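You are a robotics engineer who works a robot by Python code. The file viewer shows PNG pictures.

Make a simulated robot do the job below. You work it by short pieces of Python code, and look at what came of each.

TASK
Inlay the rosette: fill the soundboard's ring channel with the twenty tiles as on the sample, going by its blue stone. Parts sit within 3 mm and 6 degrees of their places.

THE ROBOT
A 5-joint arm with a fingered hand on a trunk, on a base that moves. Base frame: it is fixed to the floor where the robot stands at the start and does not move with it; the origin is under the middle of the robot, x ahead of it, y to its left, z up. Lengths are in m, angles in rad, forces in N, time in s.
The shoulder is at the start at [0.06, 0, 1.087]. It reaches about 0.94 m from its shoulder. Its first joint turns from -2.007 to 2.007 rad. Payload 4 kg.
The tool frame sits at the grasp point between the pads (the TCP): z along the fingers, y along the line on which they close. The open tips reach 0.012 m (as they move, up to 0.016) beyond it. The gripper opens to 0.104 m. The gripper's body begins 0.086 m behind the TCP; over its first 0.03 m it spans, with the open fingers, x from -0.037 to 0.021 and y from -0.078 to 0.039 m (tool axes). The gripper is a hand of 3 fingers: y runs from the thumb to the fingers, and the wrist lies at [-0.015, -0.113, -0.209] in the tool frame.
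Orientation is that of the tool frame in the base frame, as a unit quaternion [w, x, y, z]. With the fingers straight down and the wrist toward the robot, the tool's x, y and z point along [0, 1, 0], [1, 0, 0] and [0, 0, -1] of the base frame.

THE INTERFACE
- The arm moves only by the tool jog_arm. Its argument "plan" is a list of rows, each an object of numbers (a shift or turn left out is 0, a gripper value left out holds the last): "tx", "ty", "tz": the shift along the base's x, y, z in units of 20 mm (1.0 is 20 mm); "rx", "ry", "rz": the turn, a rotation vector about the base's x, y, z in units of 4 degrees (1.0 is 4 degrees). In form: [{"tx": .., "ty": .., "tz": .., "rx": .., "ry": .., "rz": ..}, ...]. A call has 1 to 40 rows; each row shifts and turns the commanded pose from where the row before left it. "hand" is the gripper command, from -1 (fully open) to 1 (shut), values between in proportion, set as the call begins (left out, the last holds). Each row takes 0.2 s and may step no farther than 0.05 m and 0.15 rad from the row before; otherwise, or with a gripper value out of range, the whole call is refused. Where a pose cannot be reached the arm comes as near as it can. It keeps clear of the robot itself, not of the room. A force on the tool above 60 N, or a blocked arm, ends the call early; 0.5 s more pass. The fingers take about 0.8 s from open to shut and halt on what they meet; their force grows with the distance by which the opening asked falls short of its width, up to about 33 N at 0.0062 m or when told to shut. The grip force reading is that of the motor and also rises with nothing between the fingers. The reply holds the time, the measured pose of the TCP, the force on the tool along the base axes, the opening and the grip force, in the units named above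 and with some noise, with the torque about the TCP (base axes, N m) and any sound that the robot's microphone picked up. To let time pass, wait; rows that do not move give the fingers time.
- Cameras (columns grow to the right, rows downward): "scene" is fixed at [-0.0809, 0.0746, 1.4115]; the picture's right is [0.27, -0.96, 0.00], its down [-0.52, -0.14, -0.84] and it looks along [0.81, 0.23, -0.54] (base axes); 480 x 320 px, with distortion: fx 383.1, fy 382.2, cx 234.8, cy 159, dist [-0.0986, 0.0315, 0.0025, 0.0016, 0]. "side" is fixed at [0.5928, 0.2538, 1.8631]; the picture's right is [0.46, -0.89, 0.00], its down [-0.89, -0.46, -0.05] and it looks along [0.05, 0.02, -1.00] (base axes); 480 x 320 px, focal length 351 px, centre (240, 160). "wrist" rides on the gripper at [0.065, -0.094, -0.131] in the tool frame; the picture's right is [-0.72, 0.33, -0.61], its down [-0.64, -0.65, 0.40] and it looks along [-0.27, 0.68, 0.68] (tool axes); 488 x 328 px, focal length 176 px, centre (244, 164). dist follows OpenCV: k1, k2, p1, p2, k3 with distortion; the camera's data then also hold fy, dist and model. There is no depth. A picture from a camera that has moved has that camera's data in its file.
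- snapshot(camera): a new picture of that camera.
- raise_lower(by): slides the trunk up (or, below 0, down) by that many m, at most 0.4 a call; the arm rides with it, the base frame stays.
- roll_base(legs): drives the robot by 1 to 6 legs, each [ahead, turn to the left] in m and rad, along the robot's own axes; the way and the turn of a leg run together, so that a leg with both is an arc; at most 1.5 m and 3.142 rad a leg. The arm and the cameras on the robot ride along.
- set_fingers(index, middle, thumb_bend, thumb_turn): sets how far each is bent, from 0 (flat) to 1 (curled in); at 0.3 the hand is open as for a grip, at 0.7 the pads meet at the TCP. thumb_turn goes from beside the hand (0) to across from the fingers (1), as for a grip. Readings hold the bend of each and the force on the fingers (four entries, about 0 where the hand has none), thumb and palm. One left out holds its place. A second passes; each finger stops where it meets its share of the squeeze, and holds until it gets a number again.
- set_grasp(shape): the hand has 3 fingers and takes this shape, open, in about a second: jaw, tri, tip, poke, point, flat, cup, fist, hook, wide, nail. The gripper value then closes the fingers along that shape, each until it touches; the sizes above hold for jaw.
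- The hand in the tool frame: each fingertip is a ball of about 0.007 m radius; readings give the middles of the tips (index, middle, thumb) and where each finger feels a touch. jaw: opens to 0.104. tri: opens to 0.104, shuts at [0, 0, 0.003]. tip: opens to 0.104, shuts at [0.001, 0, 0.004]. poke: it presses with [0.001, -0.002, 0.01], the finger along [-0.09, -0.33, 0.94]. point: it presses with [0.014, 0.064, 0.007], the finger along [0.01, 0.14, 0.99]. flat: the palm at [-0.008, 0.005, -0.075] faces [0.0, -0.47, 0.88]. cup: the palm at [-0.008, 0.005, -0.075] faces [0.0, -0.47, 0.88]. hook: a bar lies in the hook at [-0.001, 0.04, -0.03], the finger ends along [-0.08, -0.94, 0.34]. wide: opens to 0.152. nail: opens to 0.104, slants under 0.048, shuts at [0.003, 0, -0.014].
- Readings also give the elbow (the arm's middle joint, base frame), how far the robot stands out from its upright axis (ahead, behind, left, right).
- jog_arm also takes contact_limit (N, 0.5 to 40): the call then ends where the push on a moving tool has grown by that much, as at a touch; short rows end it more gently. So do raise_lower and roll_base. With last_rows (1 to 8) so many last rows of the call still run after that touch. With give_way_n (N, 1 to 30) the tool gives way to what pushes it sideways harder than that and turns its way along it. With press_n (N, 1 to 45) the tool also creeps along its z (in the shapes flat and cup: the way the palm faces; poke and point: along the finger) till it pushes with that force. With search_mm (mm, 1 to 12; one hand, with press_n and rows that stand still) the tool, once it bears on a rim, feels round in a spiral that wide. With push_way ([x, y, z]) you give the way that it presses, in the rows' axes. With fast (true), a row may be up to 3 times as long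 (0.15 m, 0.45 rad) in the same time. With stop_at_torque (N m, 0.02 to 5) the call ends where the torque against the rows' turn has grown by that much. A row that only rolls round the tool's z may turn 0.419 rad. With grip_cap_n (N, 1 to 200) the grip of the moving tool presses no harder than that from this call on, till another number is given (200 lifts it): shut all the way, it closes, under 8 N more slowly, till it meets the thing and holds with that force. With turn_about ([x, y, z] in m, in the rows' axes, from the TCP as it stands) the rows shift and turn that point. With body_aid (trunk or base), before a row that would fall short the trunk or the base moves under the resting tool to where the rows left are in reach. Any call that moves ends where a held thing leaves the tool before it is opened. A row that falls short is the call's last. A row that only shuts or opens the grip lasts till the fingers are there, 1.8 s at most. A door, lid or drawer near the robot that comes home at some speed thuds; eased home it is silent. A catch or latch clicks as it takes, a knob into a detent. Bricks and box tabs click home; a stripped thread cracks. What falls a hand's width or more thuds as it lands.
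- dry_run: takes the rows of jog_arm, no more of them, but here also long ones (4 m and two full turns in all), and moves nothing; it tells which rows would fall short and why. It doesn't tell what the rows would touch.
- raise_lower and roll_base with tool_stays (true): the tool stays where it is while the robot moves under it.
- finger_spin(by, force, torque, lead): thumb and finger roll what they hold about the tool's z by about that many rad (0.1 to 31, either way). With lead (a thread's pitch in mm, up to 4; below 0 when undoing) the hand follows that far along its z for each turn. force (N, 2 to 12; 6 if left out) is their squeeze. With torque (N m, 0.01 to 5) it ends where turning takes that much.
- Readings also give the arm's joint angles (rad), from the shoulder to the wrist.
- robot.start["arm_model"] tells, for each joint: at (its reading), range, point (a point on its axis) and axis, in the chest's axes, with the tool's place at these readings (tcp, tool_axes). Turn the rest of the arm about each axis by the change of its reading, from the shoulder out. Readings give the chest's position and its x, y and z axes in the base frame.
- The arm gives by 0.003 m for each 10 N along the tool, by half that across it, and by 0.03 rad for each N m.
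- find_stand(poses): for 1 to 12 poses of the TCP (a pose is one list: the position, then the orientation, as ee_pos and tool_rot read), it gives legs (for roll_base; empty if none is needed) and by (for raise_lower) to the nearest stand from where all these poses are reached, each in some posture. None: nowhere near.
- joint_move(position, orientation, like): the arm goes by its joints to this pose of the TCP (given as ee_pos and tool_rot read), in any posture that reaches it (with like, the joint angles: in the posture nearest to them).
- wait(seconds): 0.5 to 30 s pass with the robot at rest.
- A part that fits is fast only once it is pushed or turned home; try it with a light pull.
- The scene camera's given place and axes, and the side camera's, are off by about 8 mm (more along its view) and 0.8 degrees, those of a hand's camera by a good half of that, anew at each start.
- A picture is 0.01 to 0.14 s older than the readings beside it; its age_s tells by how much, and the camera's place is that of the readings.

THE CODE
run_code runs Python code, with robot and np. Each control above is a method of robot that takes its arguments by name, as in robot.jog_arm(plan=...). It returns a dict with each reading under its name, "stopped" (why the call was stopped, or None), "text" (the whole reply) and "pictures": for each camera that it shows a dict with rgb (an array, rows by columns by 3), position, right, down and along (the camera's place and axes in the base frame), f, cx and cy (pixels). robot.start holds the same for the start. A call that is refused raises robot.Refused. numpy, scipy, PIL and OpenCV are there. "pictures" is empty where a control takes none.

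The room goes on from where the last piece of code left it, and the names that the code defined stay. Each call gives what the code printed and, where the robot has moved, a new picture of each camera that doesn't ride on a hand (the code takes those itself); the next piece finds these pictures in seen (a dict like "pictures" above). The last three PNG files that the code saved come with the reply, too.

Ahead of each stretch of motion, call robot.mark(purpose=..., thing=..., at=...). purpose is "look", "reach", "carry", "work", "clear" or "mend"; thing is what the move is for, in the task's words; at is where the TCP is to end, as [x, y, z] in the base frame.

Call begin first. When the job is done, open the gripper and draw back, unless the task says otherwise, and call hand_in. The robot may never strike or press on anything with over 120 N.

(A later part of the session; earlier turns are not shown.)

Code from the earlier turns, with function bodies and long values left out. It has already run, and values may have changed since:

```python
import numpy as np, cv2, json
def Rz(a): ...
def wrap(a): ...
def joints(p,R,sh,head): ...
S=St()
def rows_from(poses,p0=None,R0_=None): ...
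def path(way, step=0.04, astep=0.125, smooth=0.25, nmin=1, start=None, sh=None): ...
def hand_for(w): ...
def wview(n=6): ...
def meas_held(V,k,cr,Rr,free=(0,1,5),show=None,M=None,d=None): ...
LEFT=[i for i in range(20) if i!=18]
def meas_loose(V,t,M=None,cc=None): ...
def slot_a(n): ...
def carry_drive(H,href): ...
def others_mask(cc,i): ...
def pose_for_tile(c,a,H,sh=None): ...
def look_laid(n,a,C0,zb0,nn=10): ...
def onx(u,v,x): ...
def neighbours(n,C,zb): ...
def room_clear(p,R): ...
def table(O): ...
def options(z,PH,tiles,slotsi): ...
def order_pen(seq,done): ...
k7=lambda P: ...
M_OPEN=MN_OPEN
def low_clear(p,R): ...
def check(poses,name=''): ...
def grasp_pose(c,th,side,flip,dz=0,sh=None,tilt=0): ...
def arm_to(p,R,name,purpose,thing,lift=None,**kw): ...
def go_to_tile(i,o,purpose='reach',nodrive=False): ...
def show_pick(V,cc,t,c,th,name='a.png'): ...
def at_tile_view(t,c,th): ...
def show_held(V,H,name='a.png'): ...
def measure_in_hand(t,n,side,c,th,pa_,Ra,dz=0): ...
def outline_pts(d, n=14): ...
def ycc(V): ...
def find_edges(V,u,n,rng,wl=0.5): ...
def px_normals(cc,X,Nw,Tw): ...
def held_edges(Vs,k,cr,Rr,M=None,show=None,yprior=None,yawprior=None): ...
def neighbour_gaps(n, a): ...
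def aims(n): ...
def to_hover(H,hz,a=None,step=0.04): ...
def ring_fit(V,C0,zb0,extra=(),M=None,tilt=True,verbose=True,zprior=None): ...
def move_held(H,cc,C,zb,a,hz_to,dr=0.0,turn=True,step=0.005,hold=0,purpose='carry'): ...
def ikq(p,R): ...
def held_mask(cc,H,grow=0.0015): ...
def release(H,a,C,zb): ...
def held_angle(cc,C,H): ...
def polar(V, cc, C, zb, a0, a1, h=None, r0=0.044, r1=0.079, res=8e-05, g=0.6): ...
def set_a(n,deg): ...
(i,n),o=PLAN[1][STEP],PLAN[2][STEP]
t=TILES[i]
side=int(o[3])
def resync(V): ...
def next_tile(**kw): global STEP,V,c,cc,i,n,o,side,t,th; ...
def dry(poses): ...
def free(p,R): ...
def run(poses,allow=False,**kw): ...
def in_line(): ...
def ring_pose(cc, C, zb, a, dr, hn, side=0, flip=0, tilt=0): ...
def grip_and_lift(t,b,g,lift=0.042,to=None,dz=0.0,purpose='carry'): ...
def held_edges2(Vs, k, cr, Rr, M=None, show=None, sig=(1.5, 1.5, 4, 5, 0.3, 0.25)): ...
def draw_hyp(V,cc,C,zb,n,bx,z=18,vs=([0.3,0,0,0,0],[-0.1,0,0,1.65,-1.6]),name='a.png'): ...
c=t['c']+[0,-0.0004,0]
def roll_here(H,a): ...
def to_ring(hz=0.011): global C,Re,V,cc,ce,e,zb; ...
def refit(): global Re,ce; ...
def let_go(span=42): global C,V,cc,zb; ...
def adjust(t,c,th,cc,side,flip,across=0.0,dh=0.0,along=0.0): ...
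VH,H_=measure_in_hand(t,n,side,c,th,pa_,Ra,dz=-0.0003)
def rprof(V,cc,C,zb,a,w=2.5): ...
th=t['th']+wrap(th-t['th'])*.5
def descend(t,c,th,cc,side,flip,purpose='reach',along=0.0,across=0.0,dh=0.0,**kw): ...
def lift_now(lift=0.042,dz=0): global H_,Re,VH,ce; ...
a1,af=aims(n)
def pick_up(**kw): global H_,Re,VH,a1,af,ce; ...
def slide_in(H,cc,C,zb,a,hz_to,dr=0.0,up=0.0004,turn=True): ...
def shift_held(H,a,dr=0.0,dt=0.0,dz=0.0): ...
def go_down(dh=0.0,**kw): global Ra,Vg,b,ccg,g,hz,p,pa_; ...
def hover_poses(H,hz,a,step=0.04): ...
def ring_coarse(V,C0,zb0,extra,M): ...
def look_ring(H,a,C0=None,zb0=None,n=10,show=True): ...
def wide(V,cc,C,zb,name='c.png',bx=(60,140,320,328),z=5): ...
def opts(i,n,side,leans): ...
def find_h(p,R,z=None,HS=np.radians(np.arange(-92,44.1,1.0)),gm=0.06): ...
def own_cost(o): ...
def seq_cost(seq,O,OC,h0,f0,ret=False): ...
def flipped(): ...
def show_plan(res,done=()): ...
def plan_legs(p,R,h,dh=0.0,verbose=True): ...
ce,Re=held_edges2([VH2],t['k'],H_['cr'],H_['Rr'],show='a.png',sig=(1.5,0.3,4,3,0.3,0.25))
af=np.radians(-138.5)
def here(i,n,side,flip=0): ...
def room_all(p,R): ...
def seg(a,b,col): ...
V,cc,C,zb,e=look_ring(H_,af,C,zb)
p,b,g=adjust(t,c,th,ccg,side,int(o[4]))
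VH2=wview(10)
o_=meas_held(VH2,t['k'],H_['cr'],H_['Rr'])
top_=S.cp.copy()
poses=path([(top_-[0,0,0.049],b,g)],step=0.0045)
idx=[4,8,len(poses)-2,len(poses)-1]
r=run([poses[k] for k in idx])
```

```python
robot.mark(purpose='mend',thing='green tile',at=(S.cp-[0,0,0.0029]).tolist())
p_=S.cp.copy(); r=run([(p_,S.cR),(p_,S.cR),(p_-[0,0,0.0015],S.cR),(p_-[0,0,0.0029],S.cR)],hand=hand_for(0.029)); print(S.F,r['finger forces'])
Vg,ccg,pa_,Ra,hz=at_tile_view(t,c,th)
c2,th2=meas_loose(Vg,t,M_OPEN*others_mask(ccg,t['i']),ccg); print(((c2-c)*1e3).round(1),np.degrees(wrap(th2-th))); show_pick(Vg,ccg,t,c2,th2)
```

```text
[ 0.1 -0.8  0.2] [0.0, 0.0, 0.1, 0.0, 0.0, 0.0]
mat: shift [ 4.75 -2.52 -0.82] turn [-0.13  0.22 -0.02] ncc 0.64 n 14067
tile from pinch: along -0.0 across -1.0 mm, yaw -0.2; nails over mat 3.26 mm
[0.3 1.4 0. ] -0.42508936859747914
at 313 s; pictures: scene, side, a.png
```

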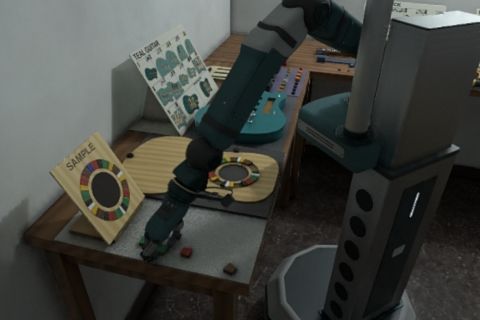

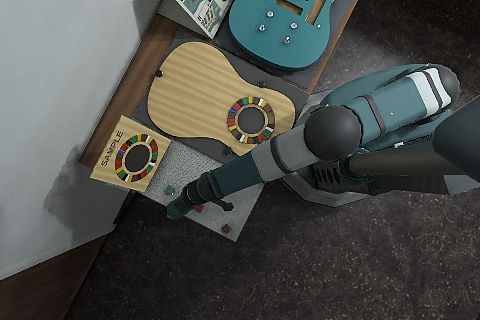

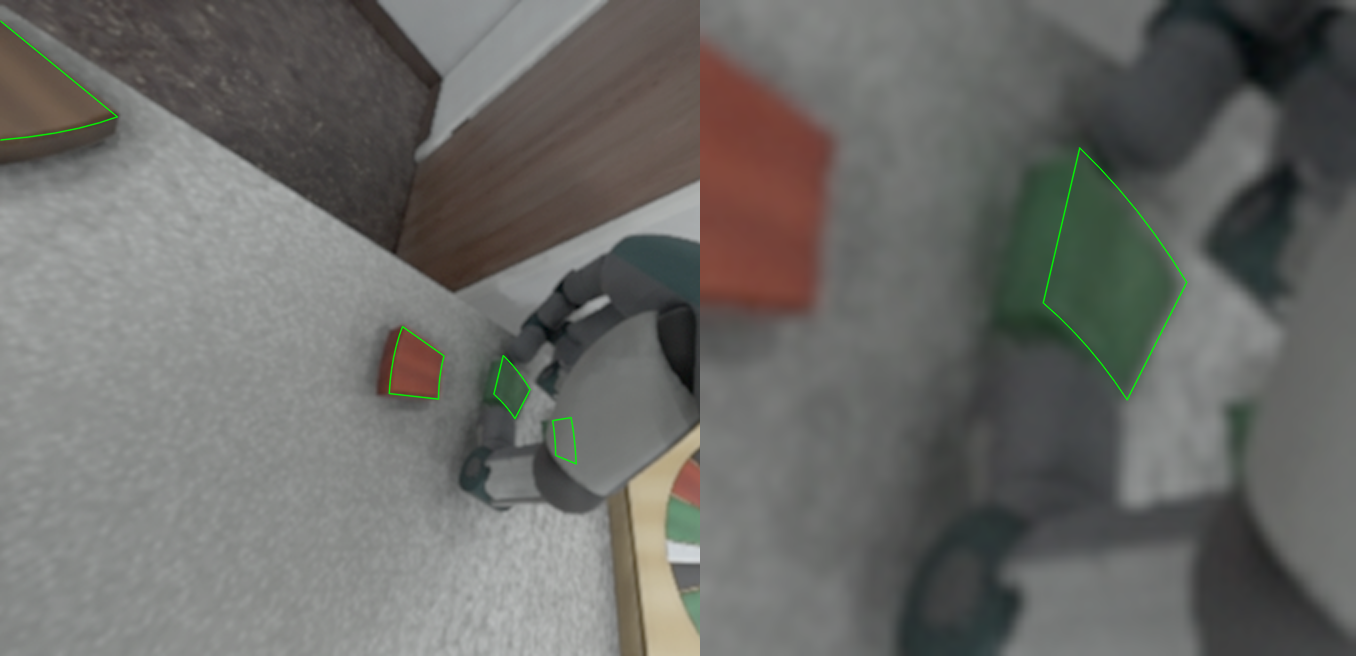

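```python
c,th=c2,th2; t['c']=c.copy(); t['th']=th
p,b,g=adjust(t,c,th,ccg,side,int(o[4]),dh=-0.0007); Vg,ccg,pa_,Ra,hz=at_tile_view(t,c,th)
```

```text
adjust rows 1 room 0.081 low 0.015 joint margin 0.10
at tile: lean -12.5 F [ 0.9  0.4 -0.7] [0.0, 0.1, 0.0, 0.0, 0.0, 0.0] None
mat: shift [ 3.55 -2.81 -0.97] turn [-0.14  0.12 -0.03] ncc 0.63 n 14084
tile from pinch: along 0.2 across -0.3 mm, yaw -0.0; nails over mat 3.96 mm
at 314 s; pictures: scene, side, a.png
```

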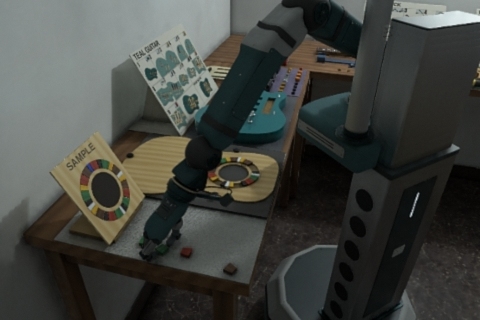

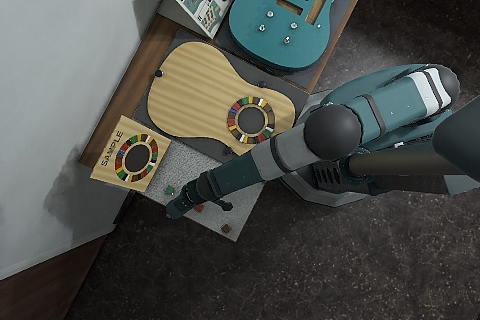

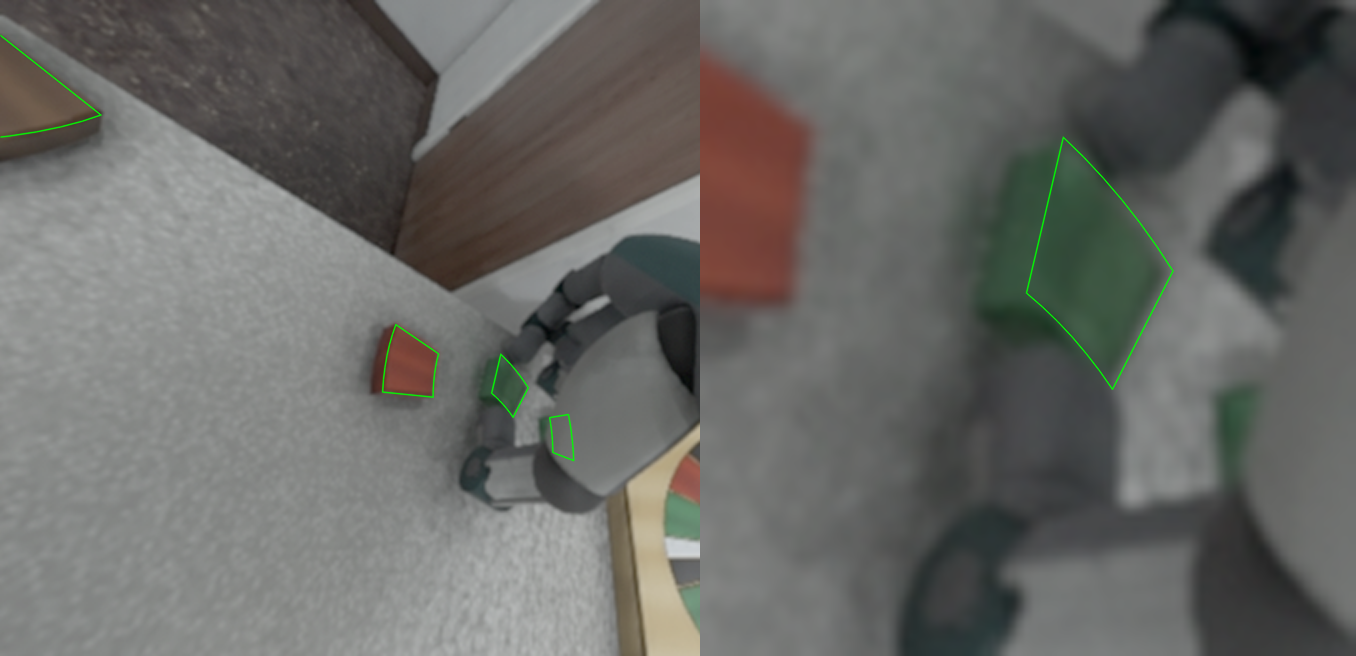

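```python
hz=0.0047; pick_up(lift=0.05)
```

```text
gripped: spacing 31.1 [5.7, 0.0, 0.1, 0.0, 5.8, 0.0] [[0.0025, 0.0143, -0.013], [0.0029, -0.0168, -0.0153]] [[0.0019, 0.0106, -0.0119], None, [0.0014, -0.0114, -0.0093]] [ 0.6 -1.1  1.2]
lift rows 5 room 0.084 low 0.022 joint margin 0.10
lifted: spacing 30.7 [5.6, 0.0, 0.0, 0.1, 5.4, 0.0] [[0.0031, 0.0139, -0.0131], [0.0029, -0.0168, -0.0153]] [[0.0014, 0.0088, -0.0109], None, [0.0008, -0.0118, -0.0089]]
in hand: before [-0.6  3.2 -8.8] fit [ 0.49  2.43 -9.02] yaw change 1.7 sd [0.08 0.06 0.08] yaw to pinch 1.6
edges2: n 29 c [ 0.4   2.14 -9.02] yaw -2.5 roll -1.6 grow 0.02 px sd [0.45 0.37 1.2  2.34 0.38 0.18] rms 0.11
aims [-64.  -65.4] [None, np.float64(0.5499999999999863)]
from here: roll 21.8 deg, margin 0.14 [-1.43  0.74  1.92  1.15 -2.87]
at 317 s; pictures: scene, side, b.png, a.png
```

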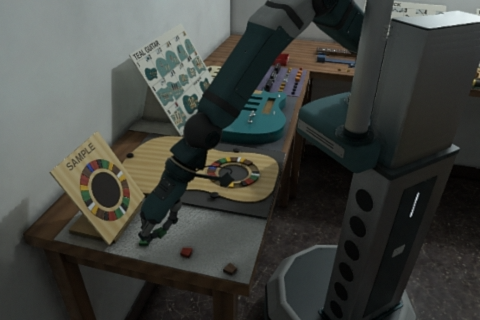

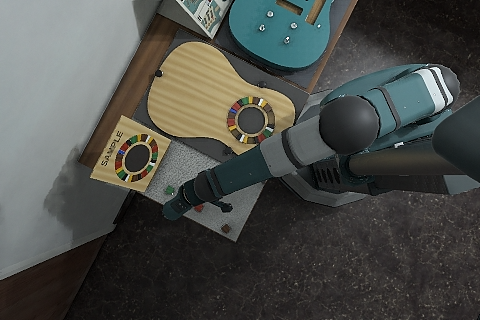

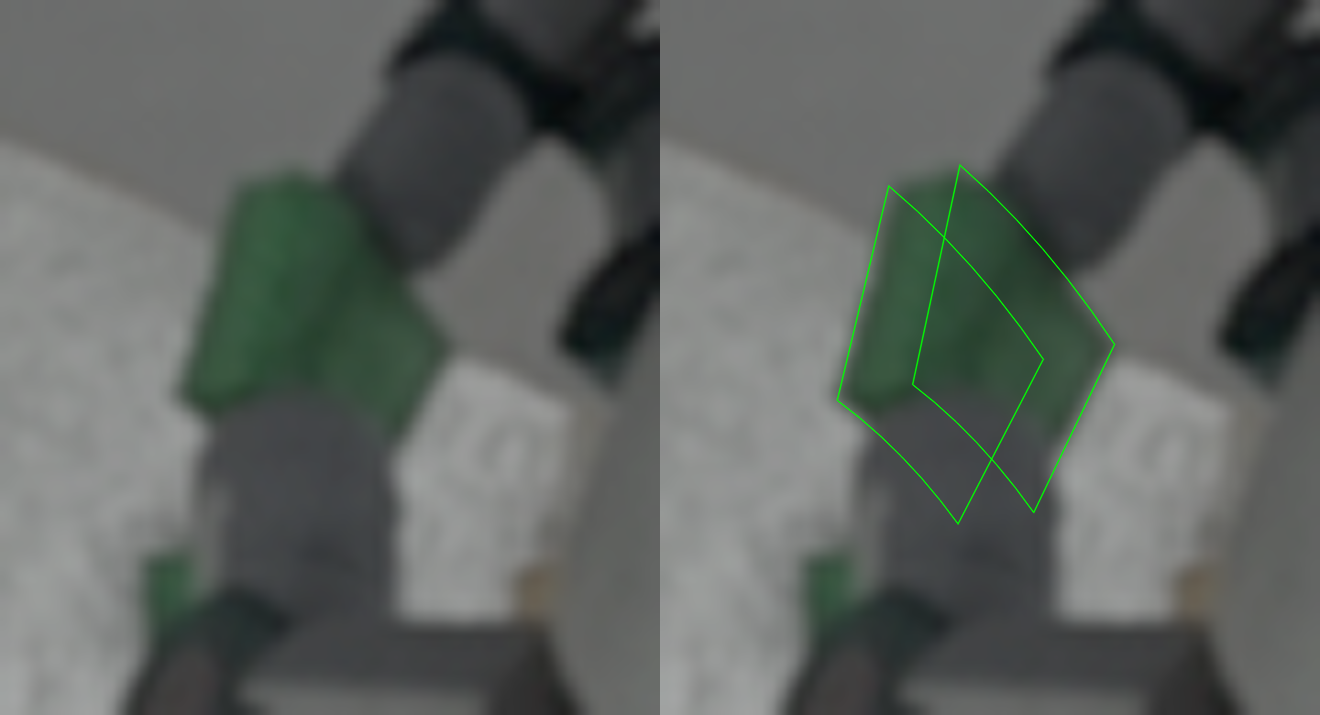

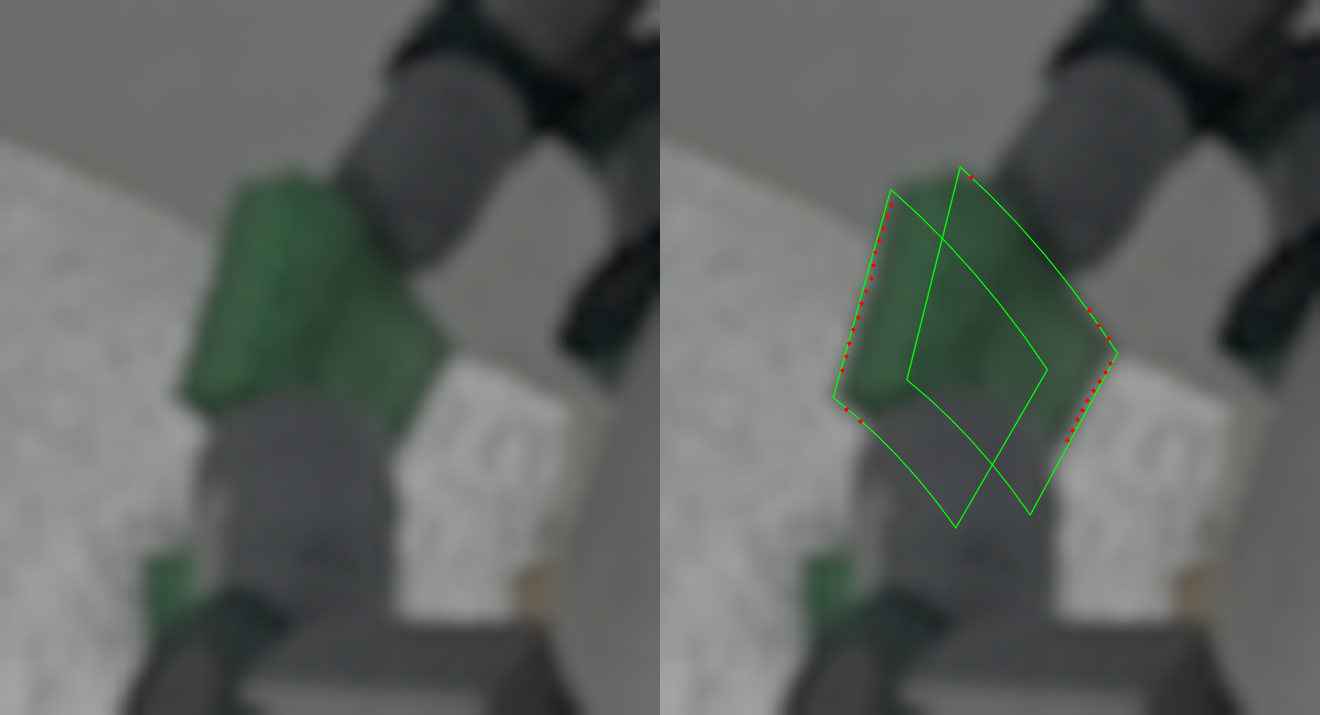

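```python
H_['cr']=(H_['cr']+ce)/2; H_['Rr']=H_['Rr']@Rz(np.radians(-1.6)); resync(VH); carry_drive(H_,np.degrees(o[1])); VH2=wview(6); resync(VH2)
poses=hover_poses(H_,0.015,a1); check(poses); print([joints(*x,S.sh,S.head).round(2).tolist() for x in poses[::4]+poses[-1:]]); print(robot.dry_run(plan=rows_from(poses))['text'][:300])
```

```text
legs [[-0.15, -0.196]] end [ 0.7929 -0.1742] 32.3 radius 0.546 clear 0.053 margin 0.20 cost 0.3
h 24.8638872236561 hand clearance 0.10549827433113393
drove: off by mm [-1.9 -1.2] deg 0.12 stopped None
[5.6, 0.0, 0.0, 0.1, 5.4, 0.0] [[0.0031, 0.0139, -0.0131], [-0.0091, -0.0042, -0.0571], [0.0029, -0.0168, -0.0153]]
tile roll -1.0 deg
 rows 31 room 0.071 low 0.042 joint margin 0.11
[[-1.68, 0.8, 1.59, 0.1, -0.3], [-1.6, 0.72, 1.65, 0.31, 0.13], [-1.53, 0.69, 1.67, 0.5, 0.55], [-1.46, 0.66, 1.71, 0.68, 0.98], [-1.4, 0.65, 1.74, 0.85, 1.4], [-1.34, 0.65, 1.75, 1.03, 1.84], [-1.28, 0.67, 1.73, 1.21, 2.27], [-1.21, 0.74, 1.69, 1.38, 2.71], [-1.17, 0.8, 1.7, 1.33, 2.78]]
every row is in reach
fingertips at the last pose, as now bent (base frame): [[0.791, 0.233, 0.84], [0.781, 0.249, 0.885], [0.778, 0.261, 0.841]]
at 318 s; pictures: scene, side
```

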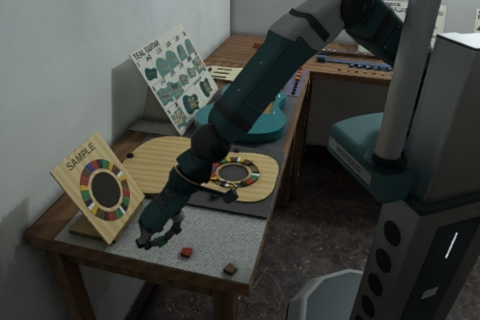

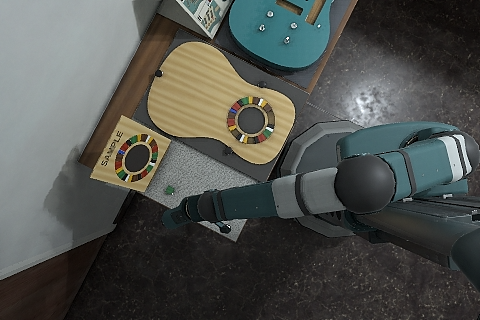

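```python
to_ring(0.015)
```

```text
tile roll -1.0 deg
carry rows 31 room 0.071 low 0.042 joint margin 0.11
[5.7, 0.0, 0.0, 0.0, 5.4, 0.0] [[0.0031, 0.0139, -0.0131], [0.0029, -0.0168, -0.0153]] [[0.0011, 0.0094, -0.0092], None, [0.001, -0.0126, -0.0092]]
ring [751.87 296.62 819.24  -0.1   -0.03] n 204 mad 0.067 sd [0.06 0.07 0.11 0.14 0.07]
tile off: radial 0.48 tang 3.69 mm, yaw -0.5 deg, bottom over board 13.48 mm, tilt [ 0.9 -0.8]
edges2: n 29 c [ 0.77  1.79 -9.05] yaw -2.6 roll -7.4 grow -0.27 px sd [0.46 0.36 1.41 2.33 0.39 0.14] rms 0.20
at 325 s; pictures: scene, side, a.png, b.png
```

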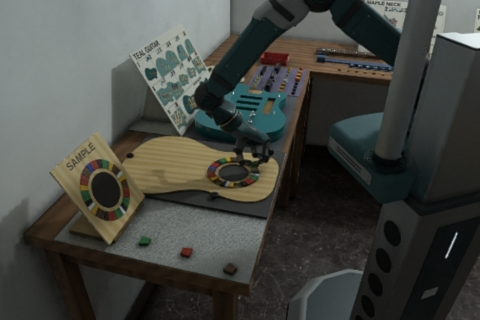

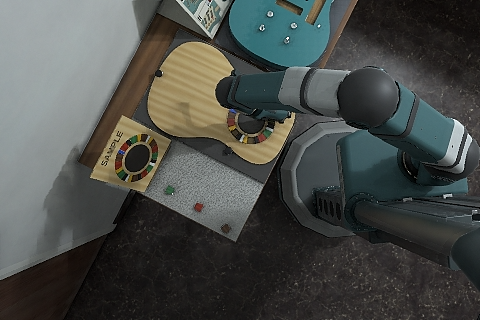

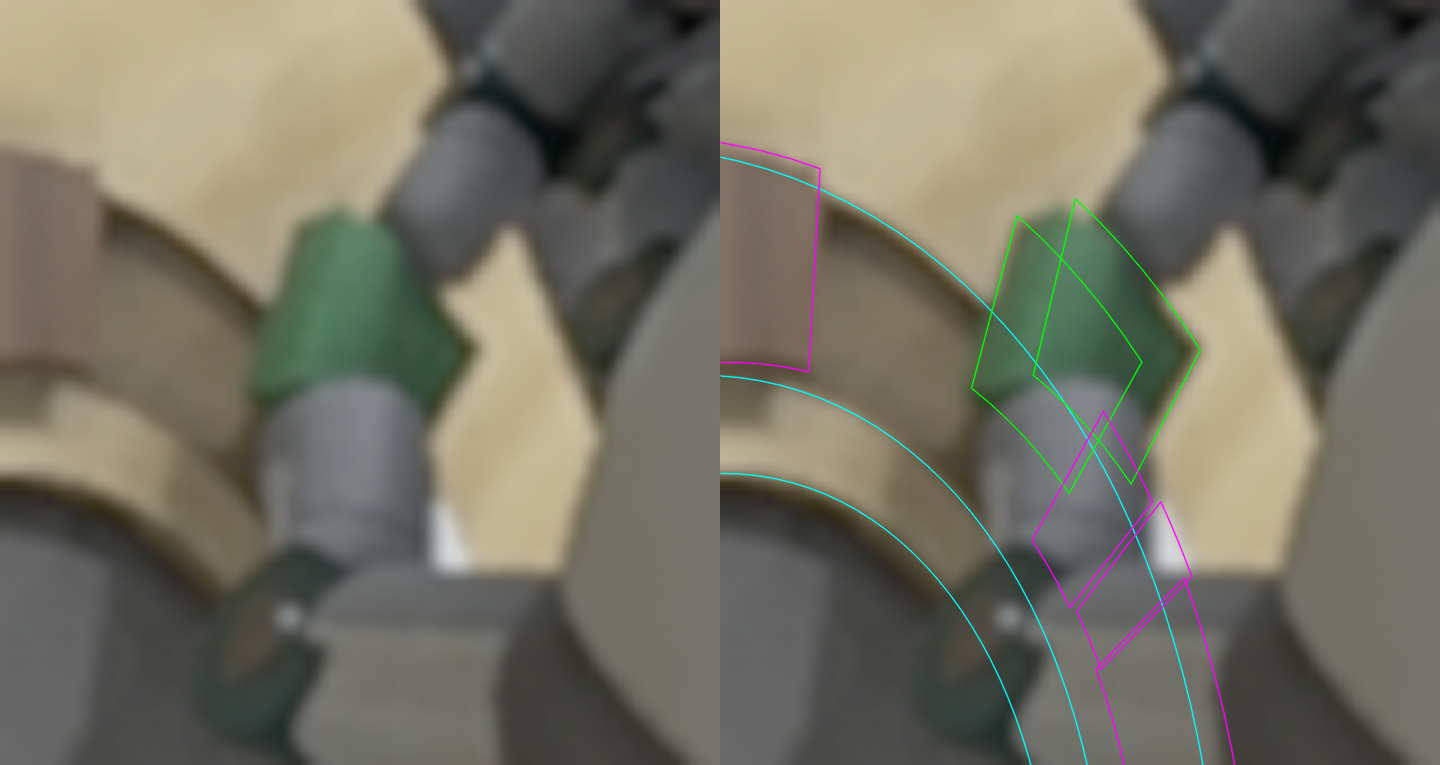

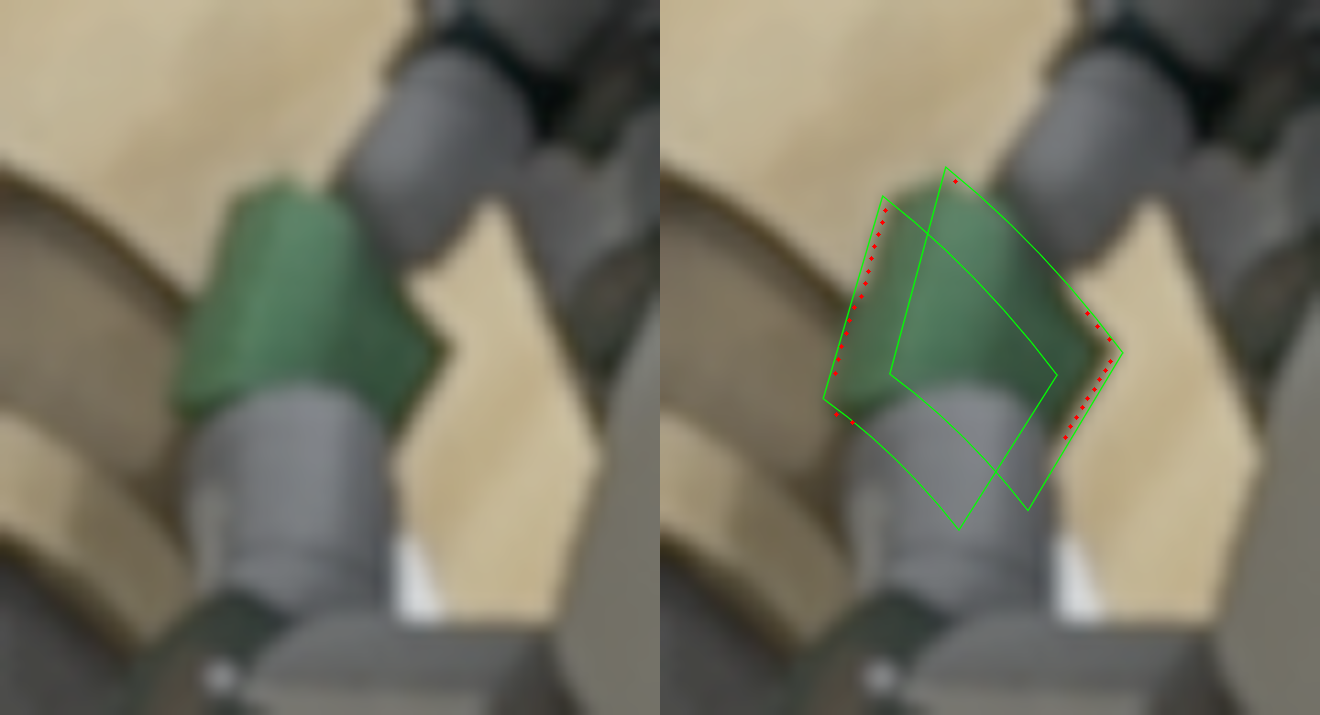

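```python
H_['cr']=np.array([0.00065,0.0019,-0.00903]); H_['Rr']=H_['Rr']@Rz(np.radians(-1.3))
move_held(H_,cc,C,zb,a1,0.0028); V,cc,C,zb,e=look_ring(H_,af,C,zb); refit()
```

```text
tile off: radial 0.10 tang 3.90 mm, yaw -1.8 deg, bottom over board 13.43 mm, tilt [ 0.9 -0.8]
moved 4 rows; F [ 0.  -0.2  1. ] [6.4, 0.0, 0.0, 0.0, 6.4, 0.1] [[0.0031, 0.0139, -0.0131], [0.0029, -0.0168, -0.0153]] [[0.0009, 0.0089, -0.0103], None, [0.0004, -0.0127, -0.0085]]
ring [751.3  296.71 819.16  -0.18  -0.08] n 190 mad 0.069 sd [0.06 0.08 0.12 0.13 0.08]
tile off: radial -0.82 tang 1.46 mm, yaw 1.4 deg, bottom over board 3.11 mm, tilt [ 0.8 -1.8]
edges2: n 27 c [ 0.41  1.6  -9.01] yaw 1.9 roll -5.3 grow 0.01 px sd [0.48 0.4  2.11 2.82 0.39 0.21] rms 0.27
at 327 s; pictures: scene, side, a.png, b.png
```

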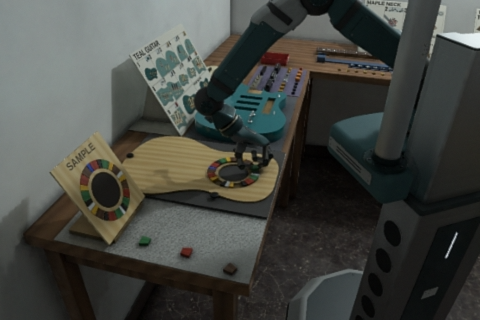

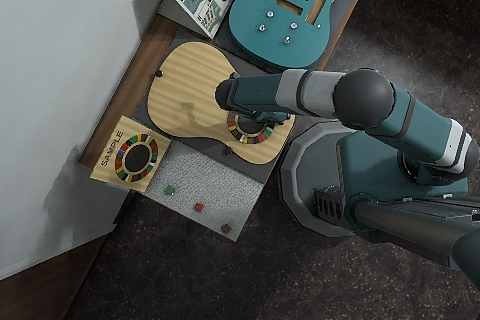

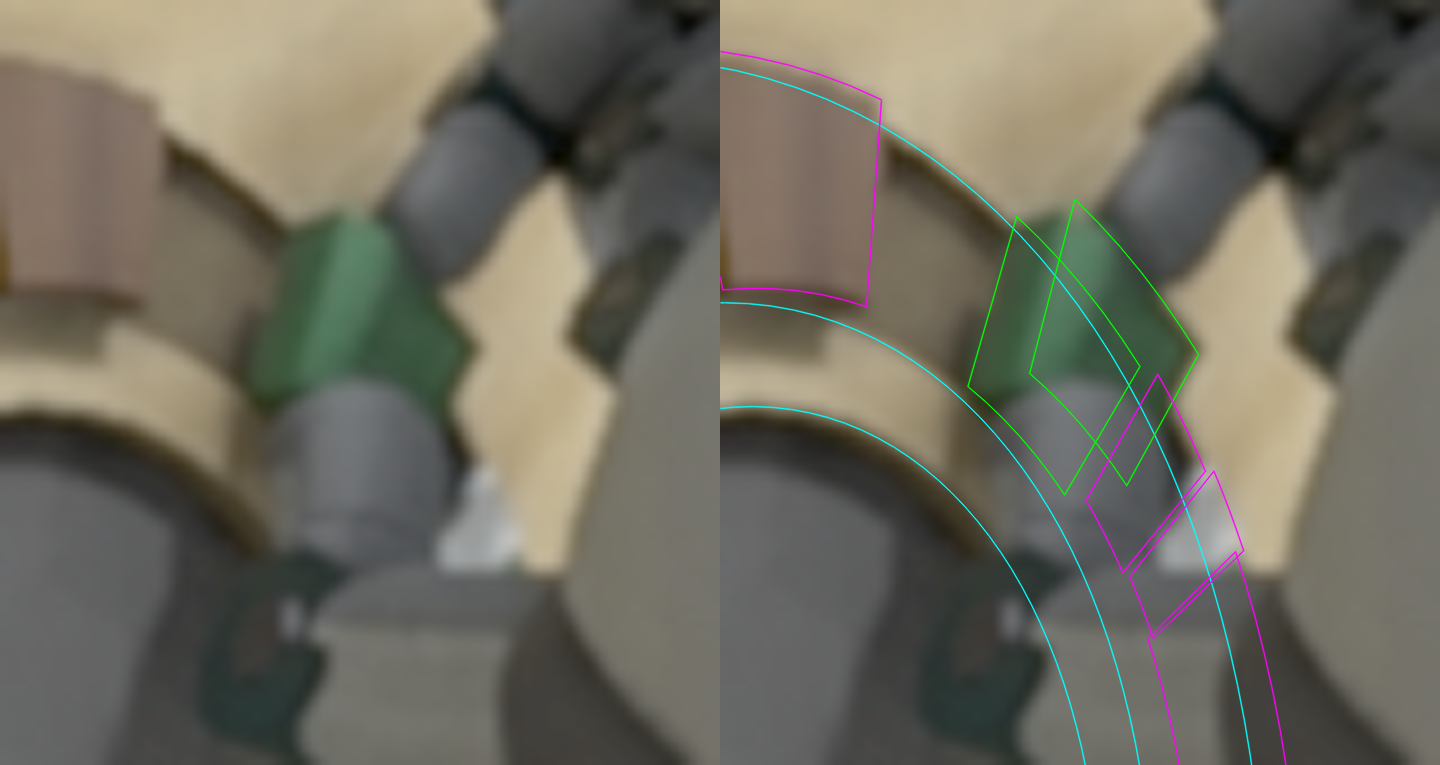

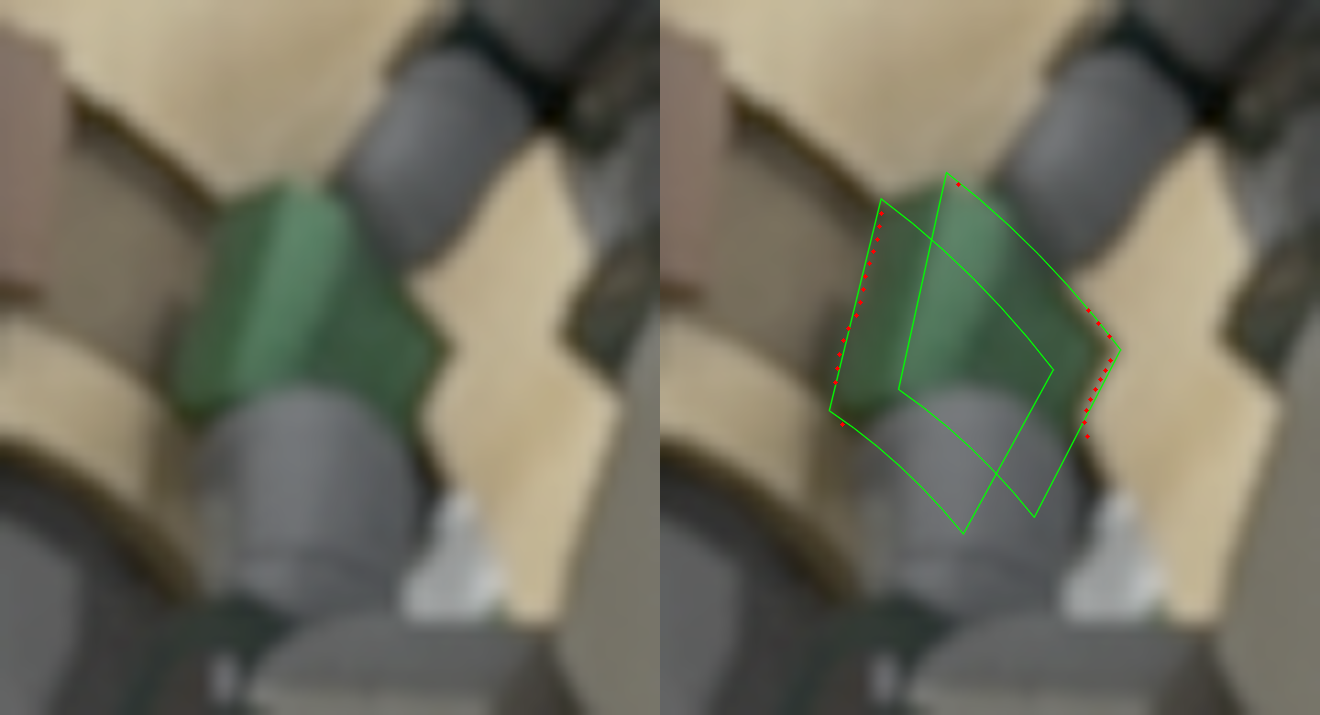

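```python
H_['cr']=np.array([0.00055,0.0018,-0.00903])
move_held(H_,cc,C,zb,af,-0.0019); V,cc,C,zb,e=look_ring(H_,af,C,zb)
```

```text
tile off: radial -0.92 tang 1.36 mm, yaw 1.4 deg, bottom over board 3.13 mm, tilt [ 0.8 -1.8]
moved 2 rows; F [ 1.2 -0.1  0.4] [6.6, 0.0, 0.0, 0.0, 6.3, 0.0] [[0.0031, 0.0139, -0.0131], [0.0029, -0.0168, -0.0153]] [[0.0013, 0.0101, -0.0104], None, [0.0, -0.0117, -0.0094]]
ring [751.98 297.22 819.24  -0.02  -0.18] n 177 mad 0.076 sd [0.06 0.09 0.12 0.11 0.08]
tile off: radial 0.61 tang -0.06 mm, yaw -0.1 deg, bottom over board -1.70 mm, tilt [ 0.6 -0.3]
at 327 s; pictures: scene, side, a.png
```

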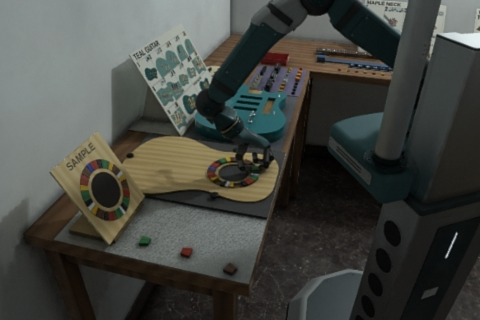

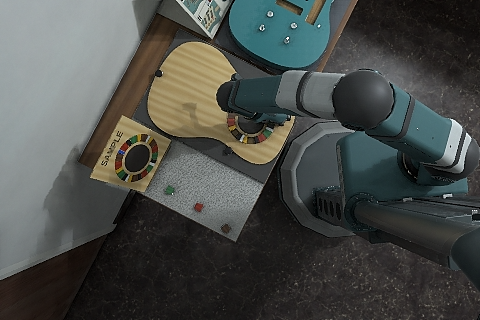

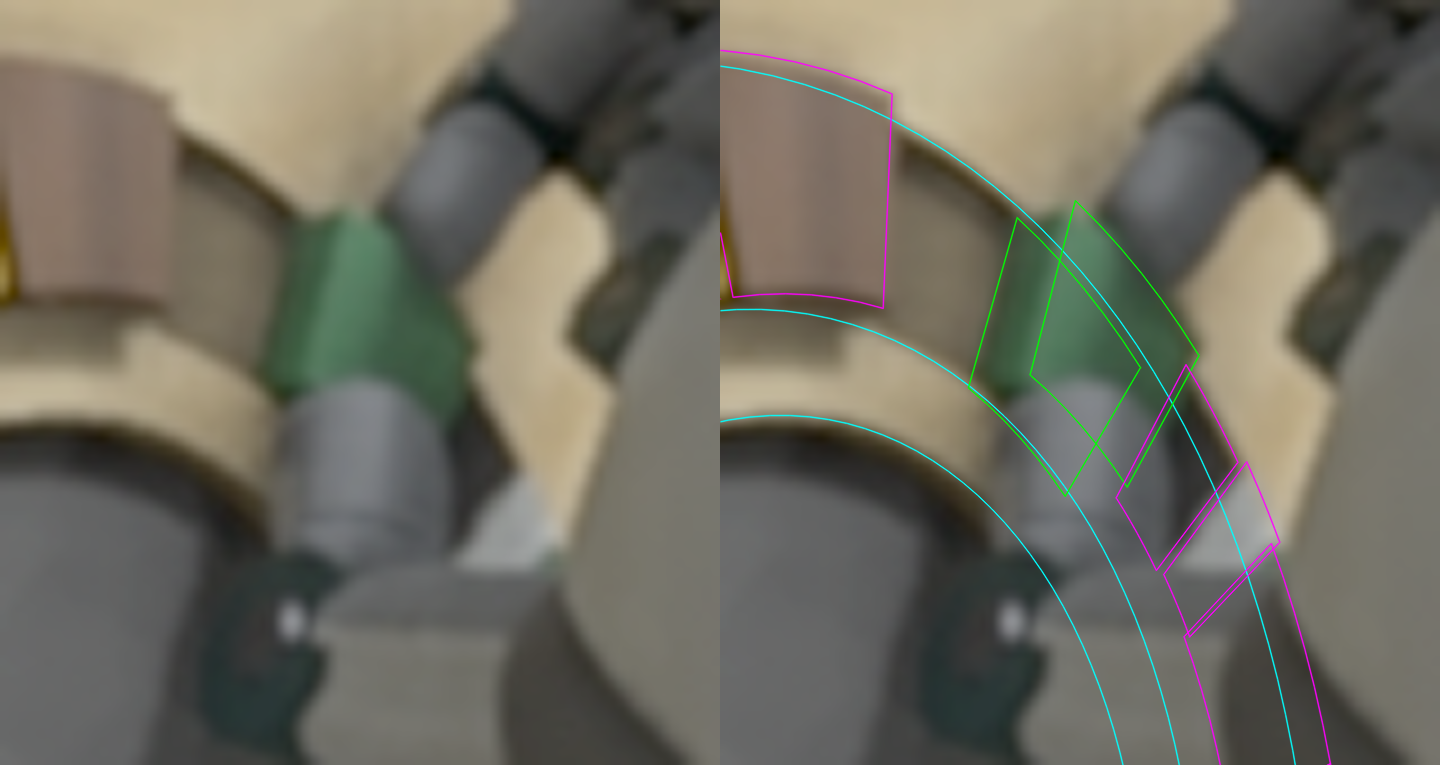

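```python
let_go(span=55)
```

```text
opened [-0.1  1.  -0.7] [0.0, 0.0, 0.0, 0.0, 0.0, 0.0]
ring [752.   297.22 819.23  -0.02  -0.13] n 179 mad 0.074 sd [0.06 0.09 0.13 0.11 0.08]
laid at -65.5 (nominal -64.7)
at 329 s; pictures: scene, side, a.png, b.png
```

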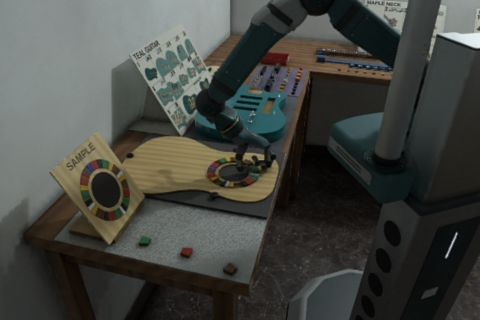

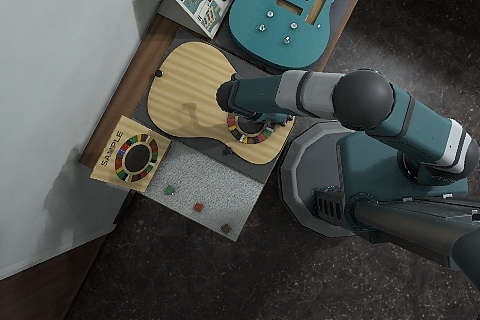

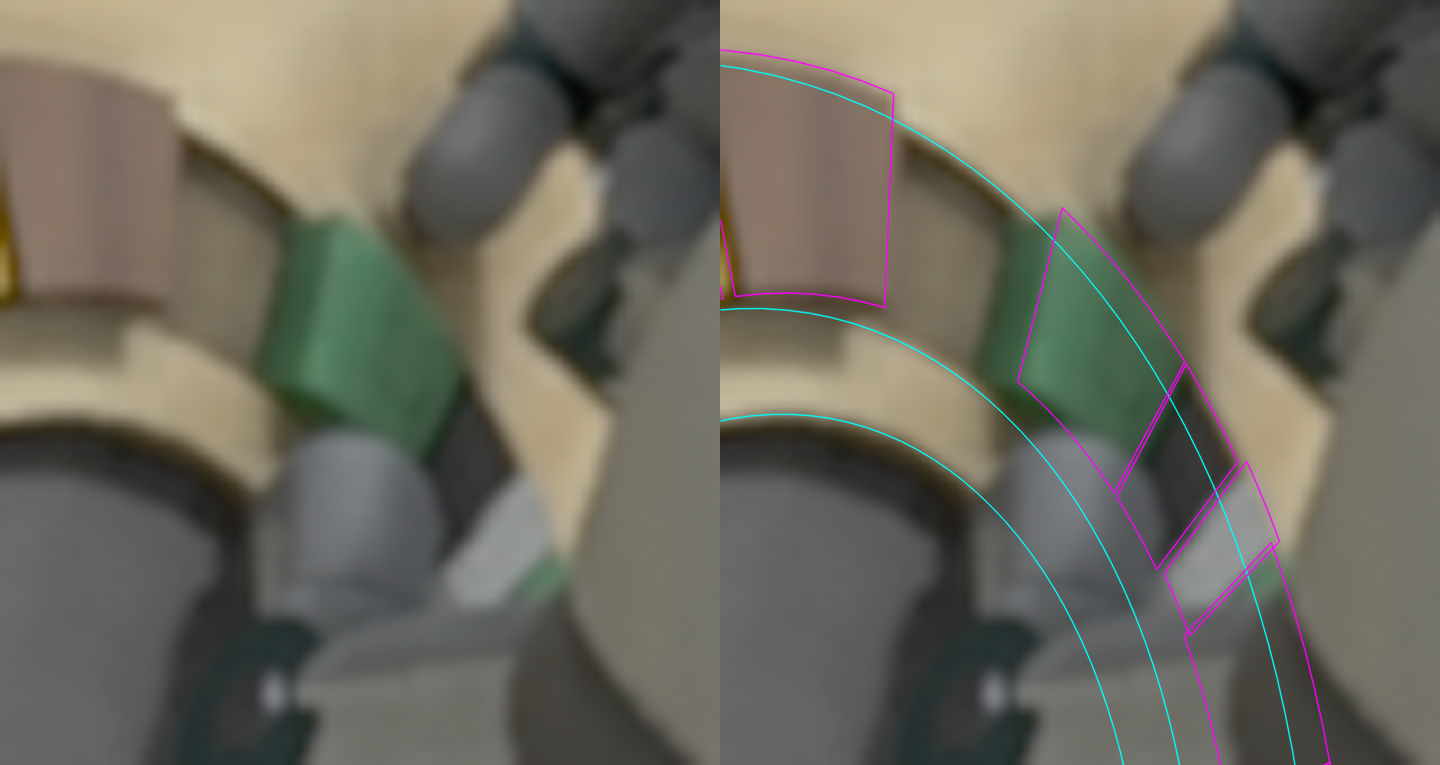

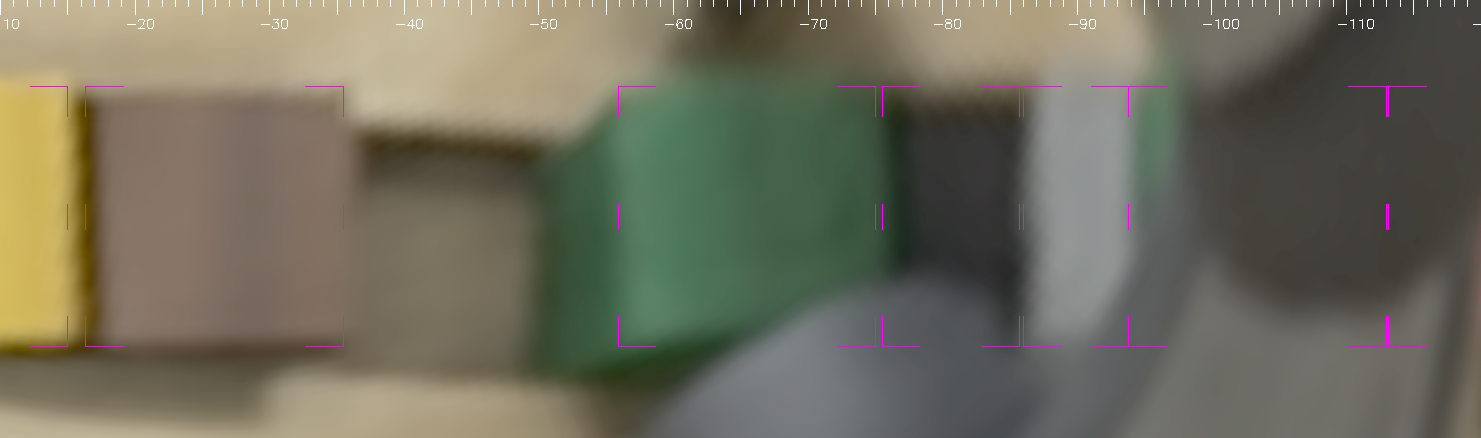

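```python
set_a(8,-65.7); set_a(6,-26.4); print(neighbour_gaps(7,slot_a(7)-np.radians(1.1)))
next_tile()
```

```text
[np.float64(0.5066157102178275), np.float64(0.6143025250658698)]
tile 8 R slot 7 [-36.  39. -15.] [0. 1. 1. 1. 0.] h now 25.0
legs [[-0.292, -0.782], [-0.292, -0.225]] end [ 0.2357 -0.1309] -25.3 radius 0.555 clear 0.058 margin 0.10 cost 4.6
pre-drive pose [0.5206 0.2484 0.8432] hand clearance 0.098
reach rows 8 room 0.078 low 0.048 joint margin 0.10
drove: off by mm [-2.4  2.7] deg -0.62 stopped None
mat: shift [4.73 2.06 0.3 ] turn [-0.06 -0.09 -0.02] ncc 0.82 n 27761
tile moved [-0.3 -0.7  0. ] -0.7 arm off [ 3.2  3.9 -1.5]
h -36.1
at 335 s; pictures: scene, side, a.png
```

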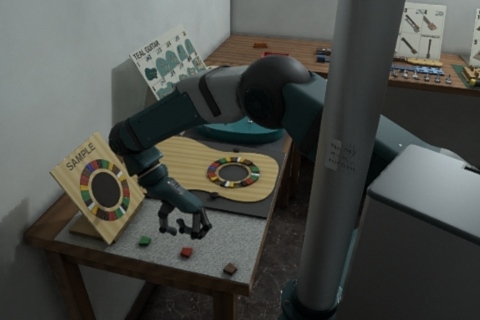

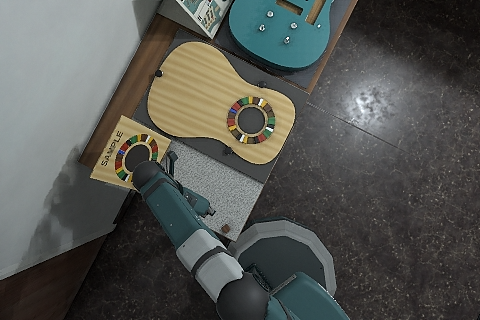

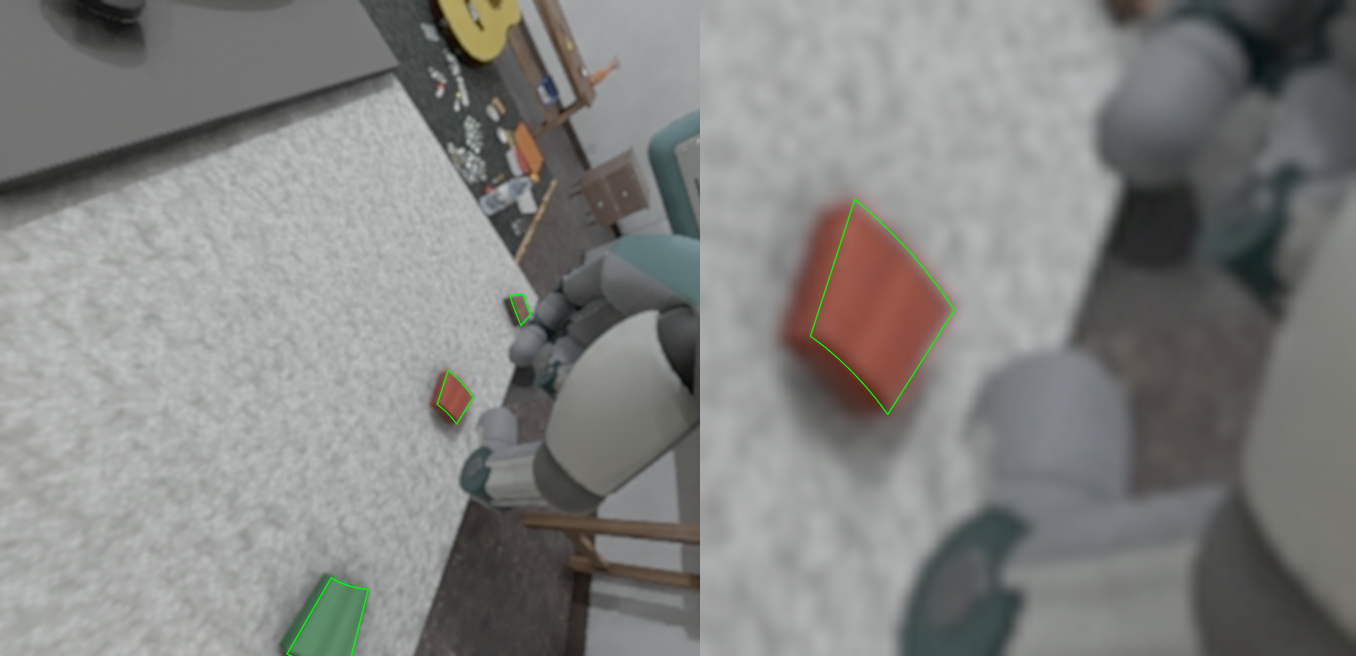

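```python
go_down(dh=0.0003)
```

```text
down rows 5 room 0.080 low 0.013 joint margin 0.09
at tile: lean -15.4 F [-0.5 -0.9  1.4] [0.0, 0.0, 0.0, 0.0, 0.0, 0.0] None
mat: shift [ 6.52  2.79 -1.61] turn [ 0.01 -0.07 -0.03] ncc 0.80 n 23508
tile from pinch: along -1.3 across 0.8 mm, yaw 0.3; nails over mat 2.91 mm
at 337 s; pictures: scene, side, a.png
```

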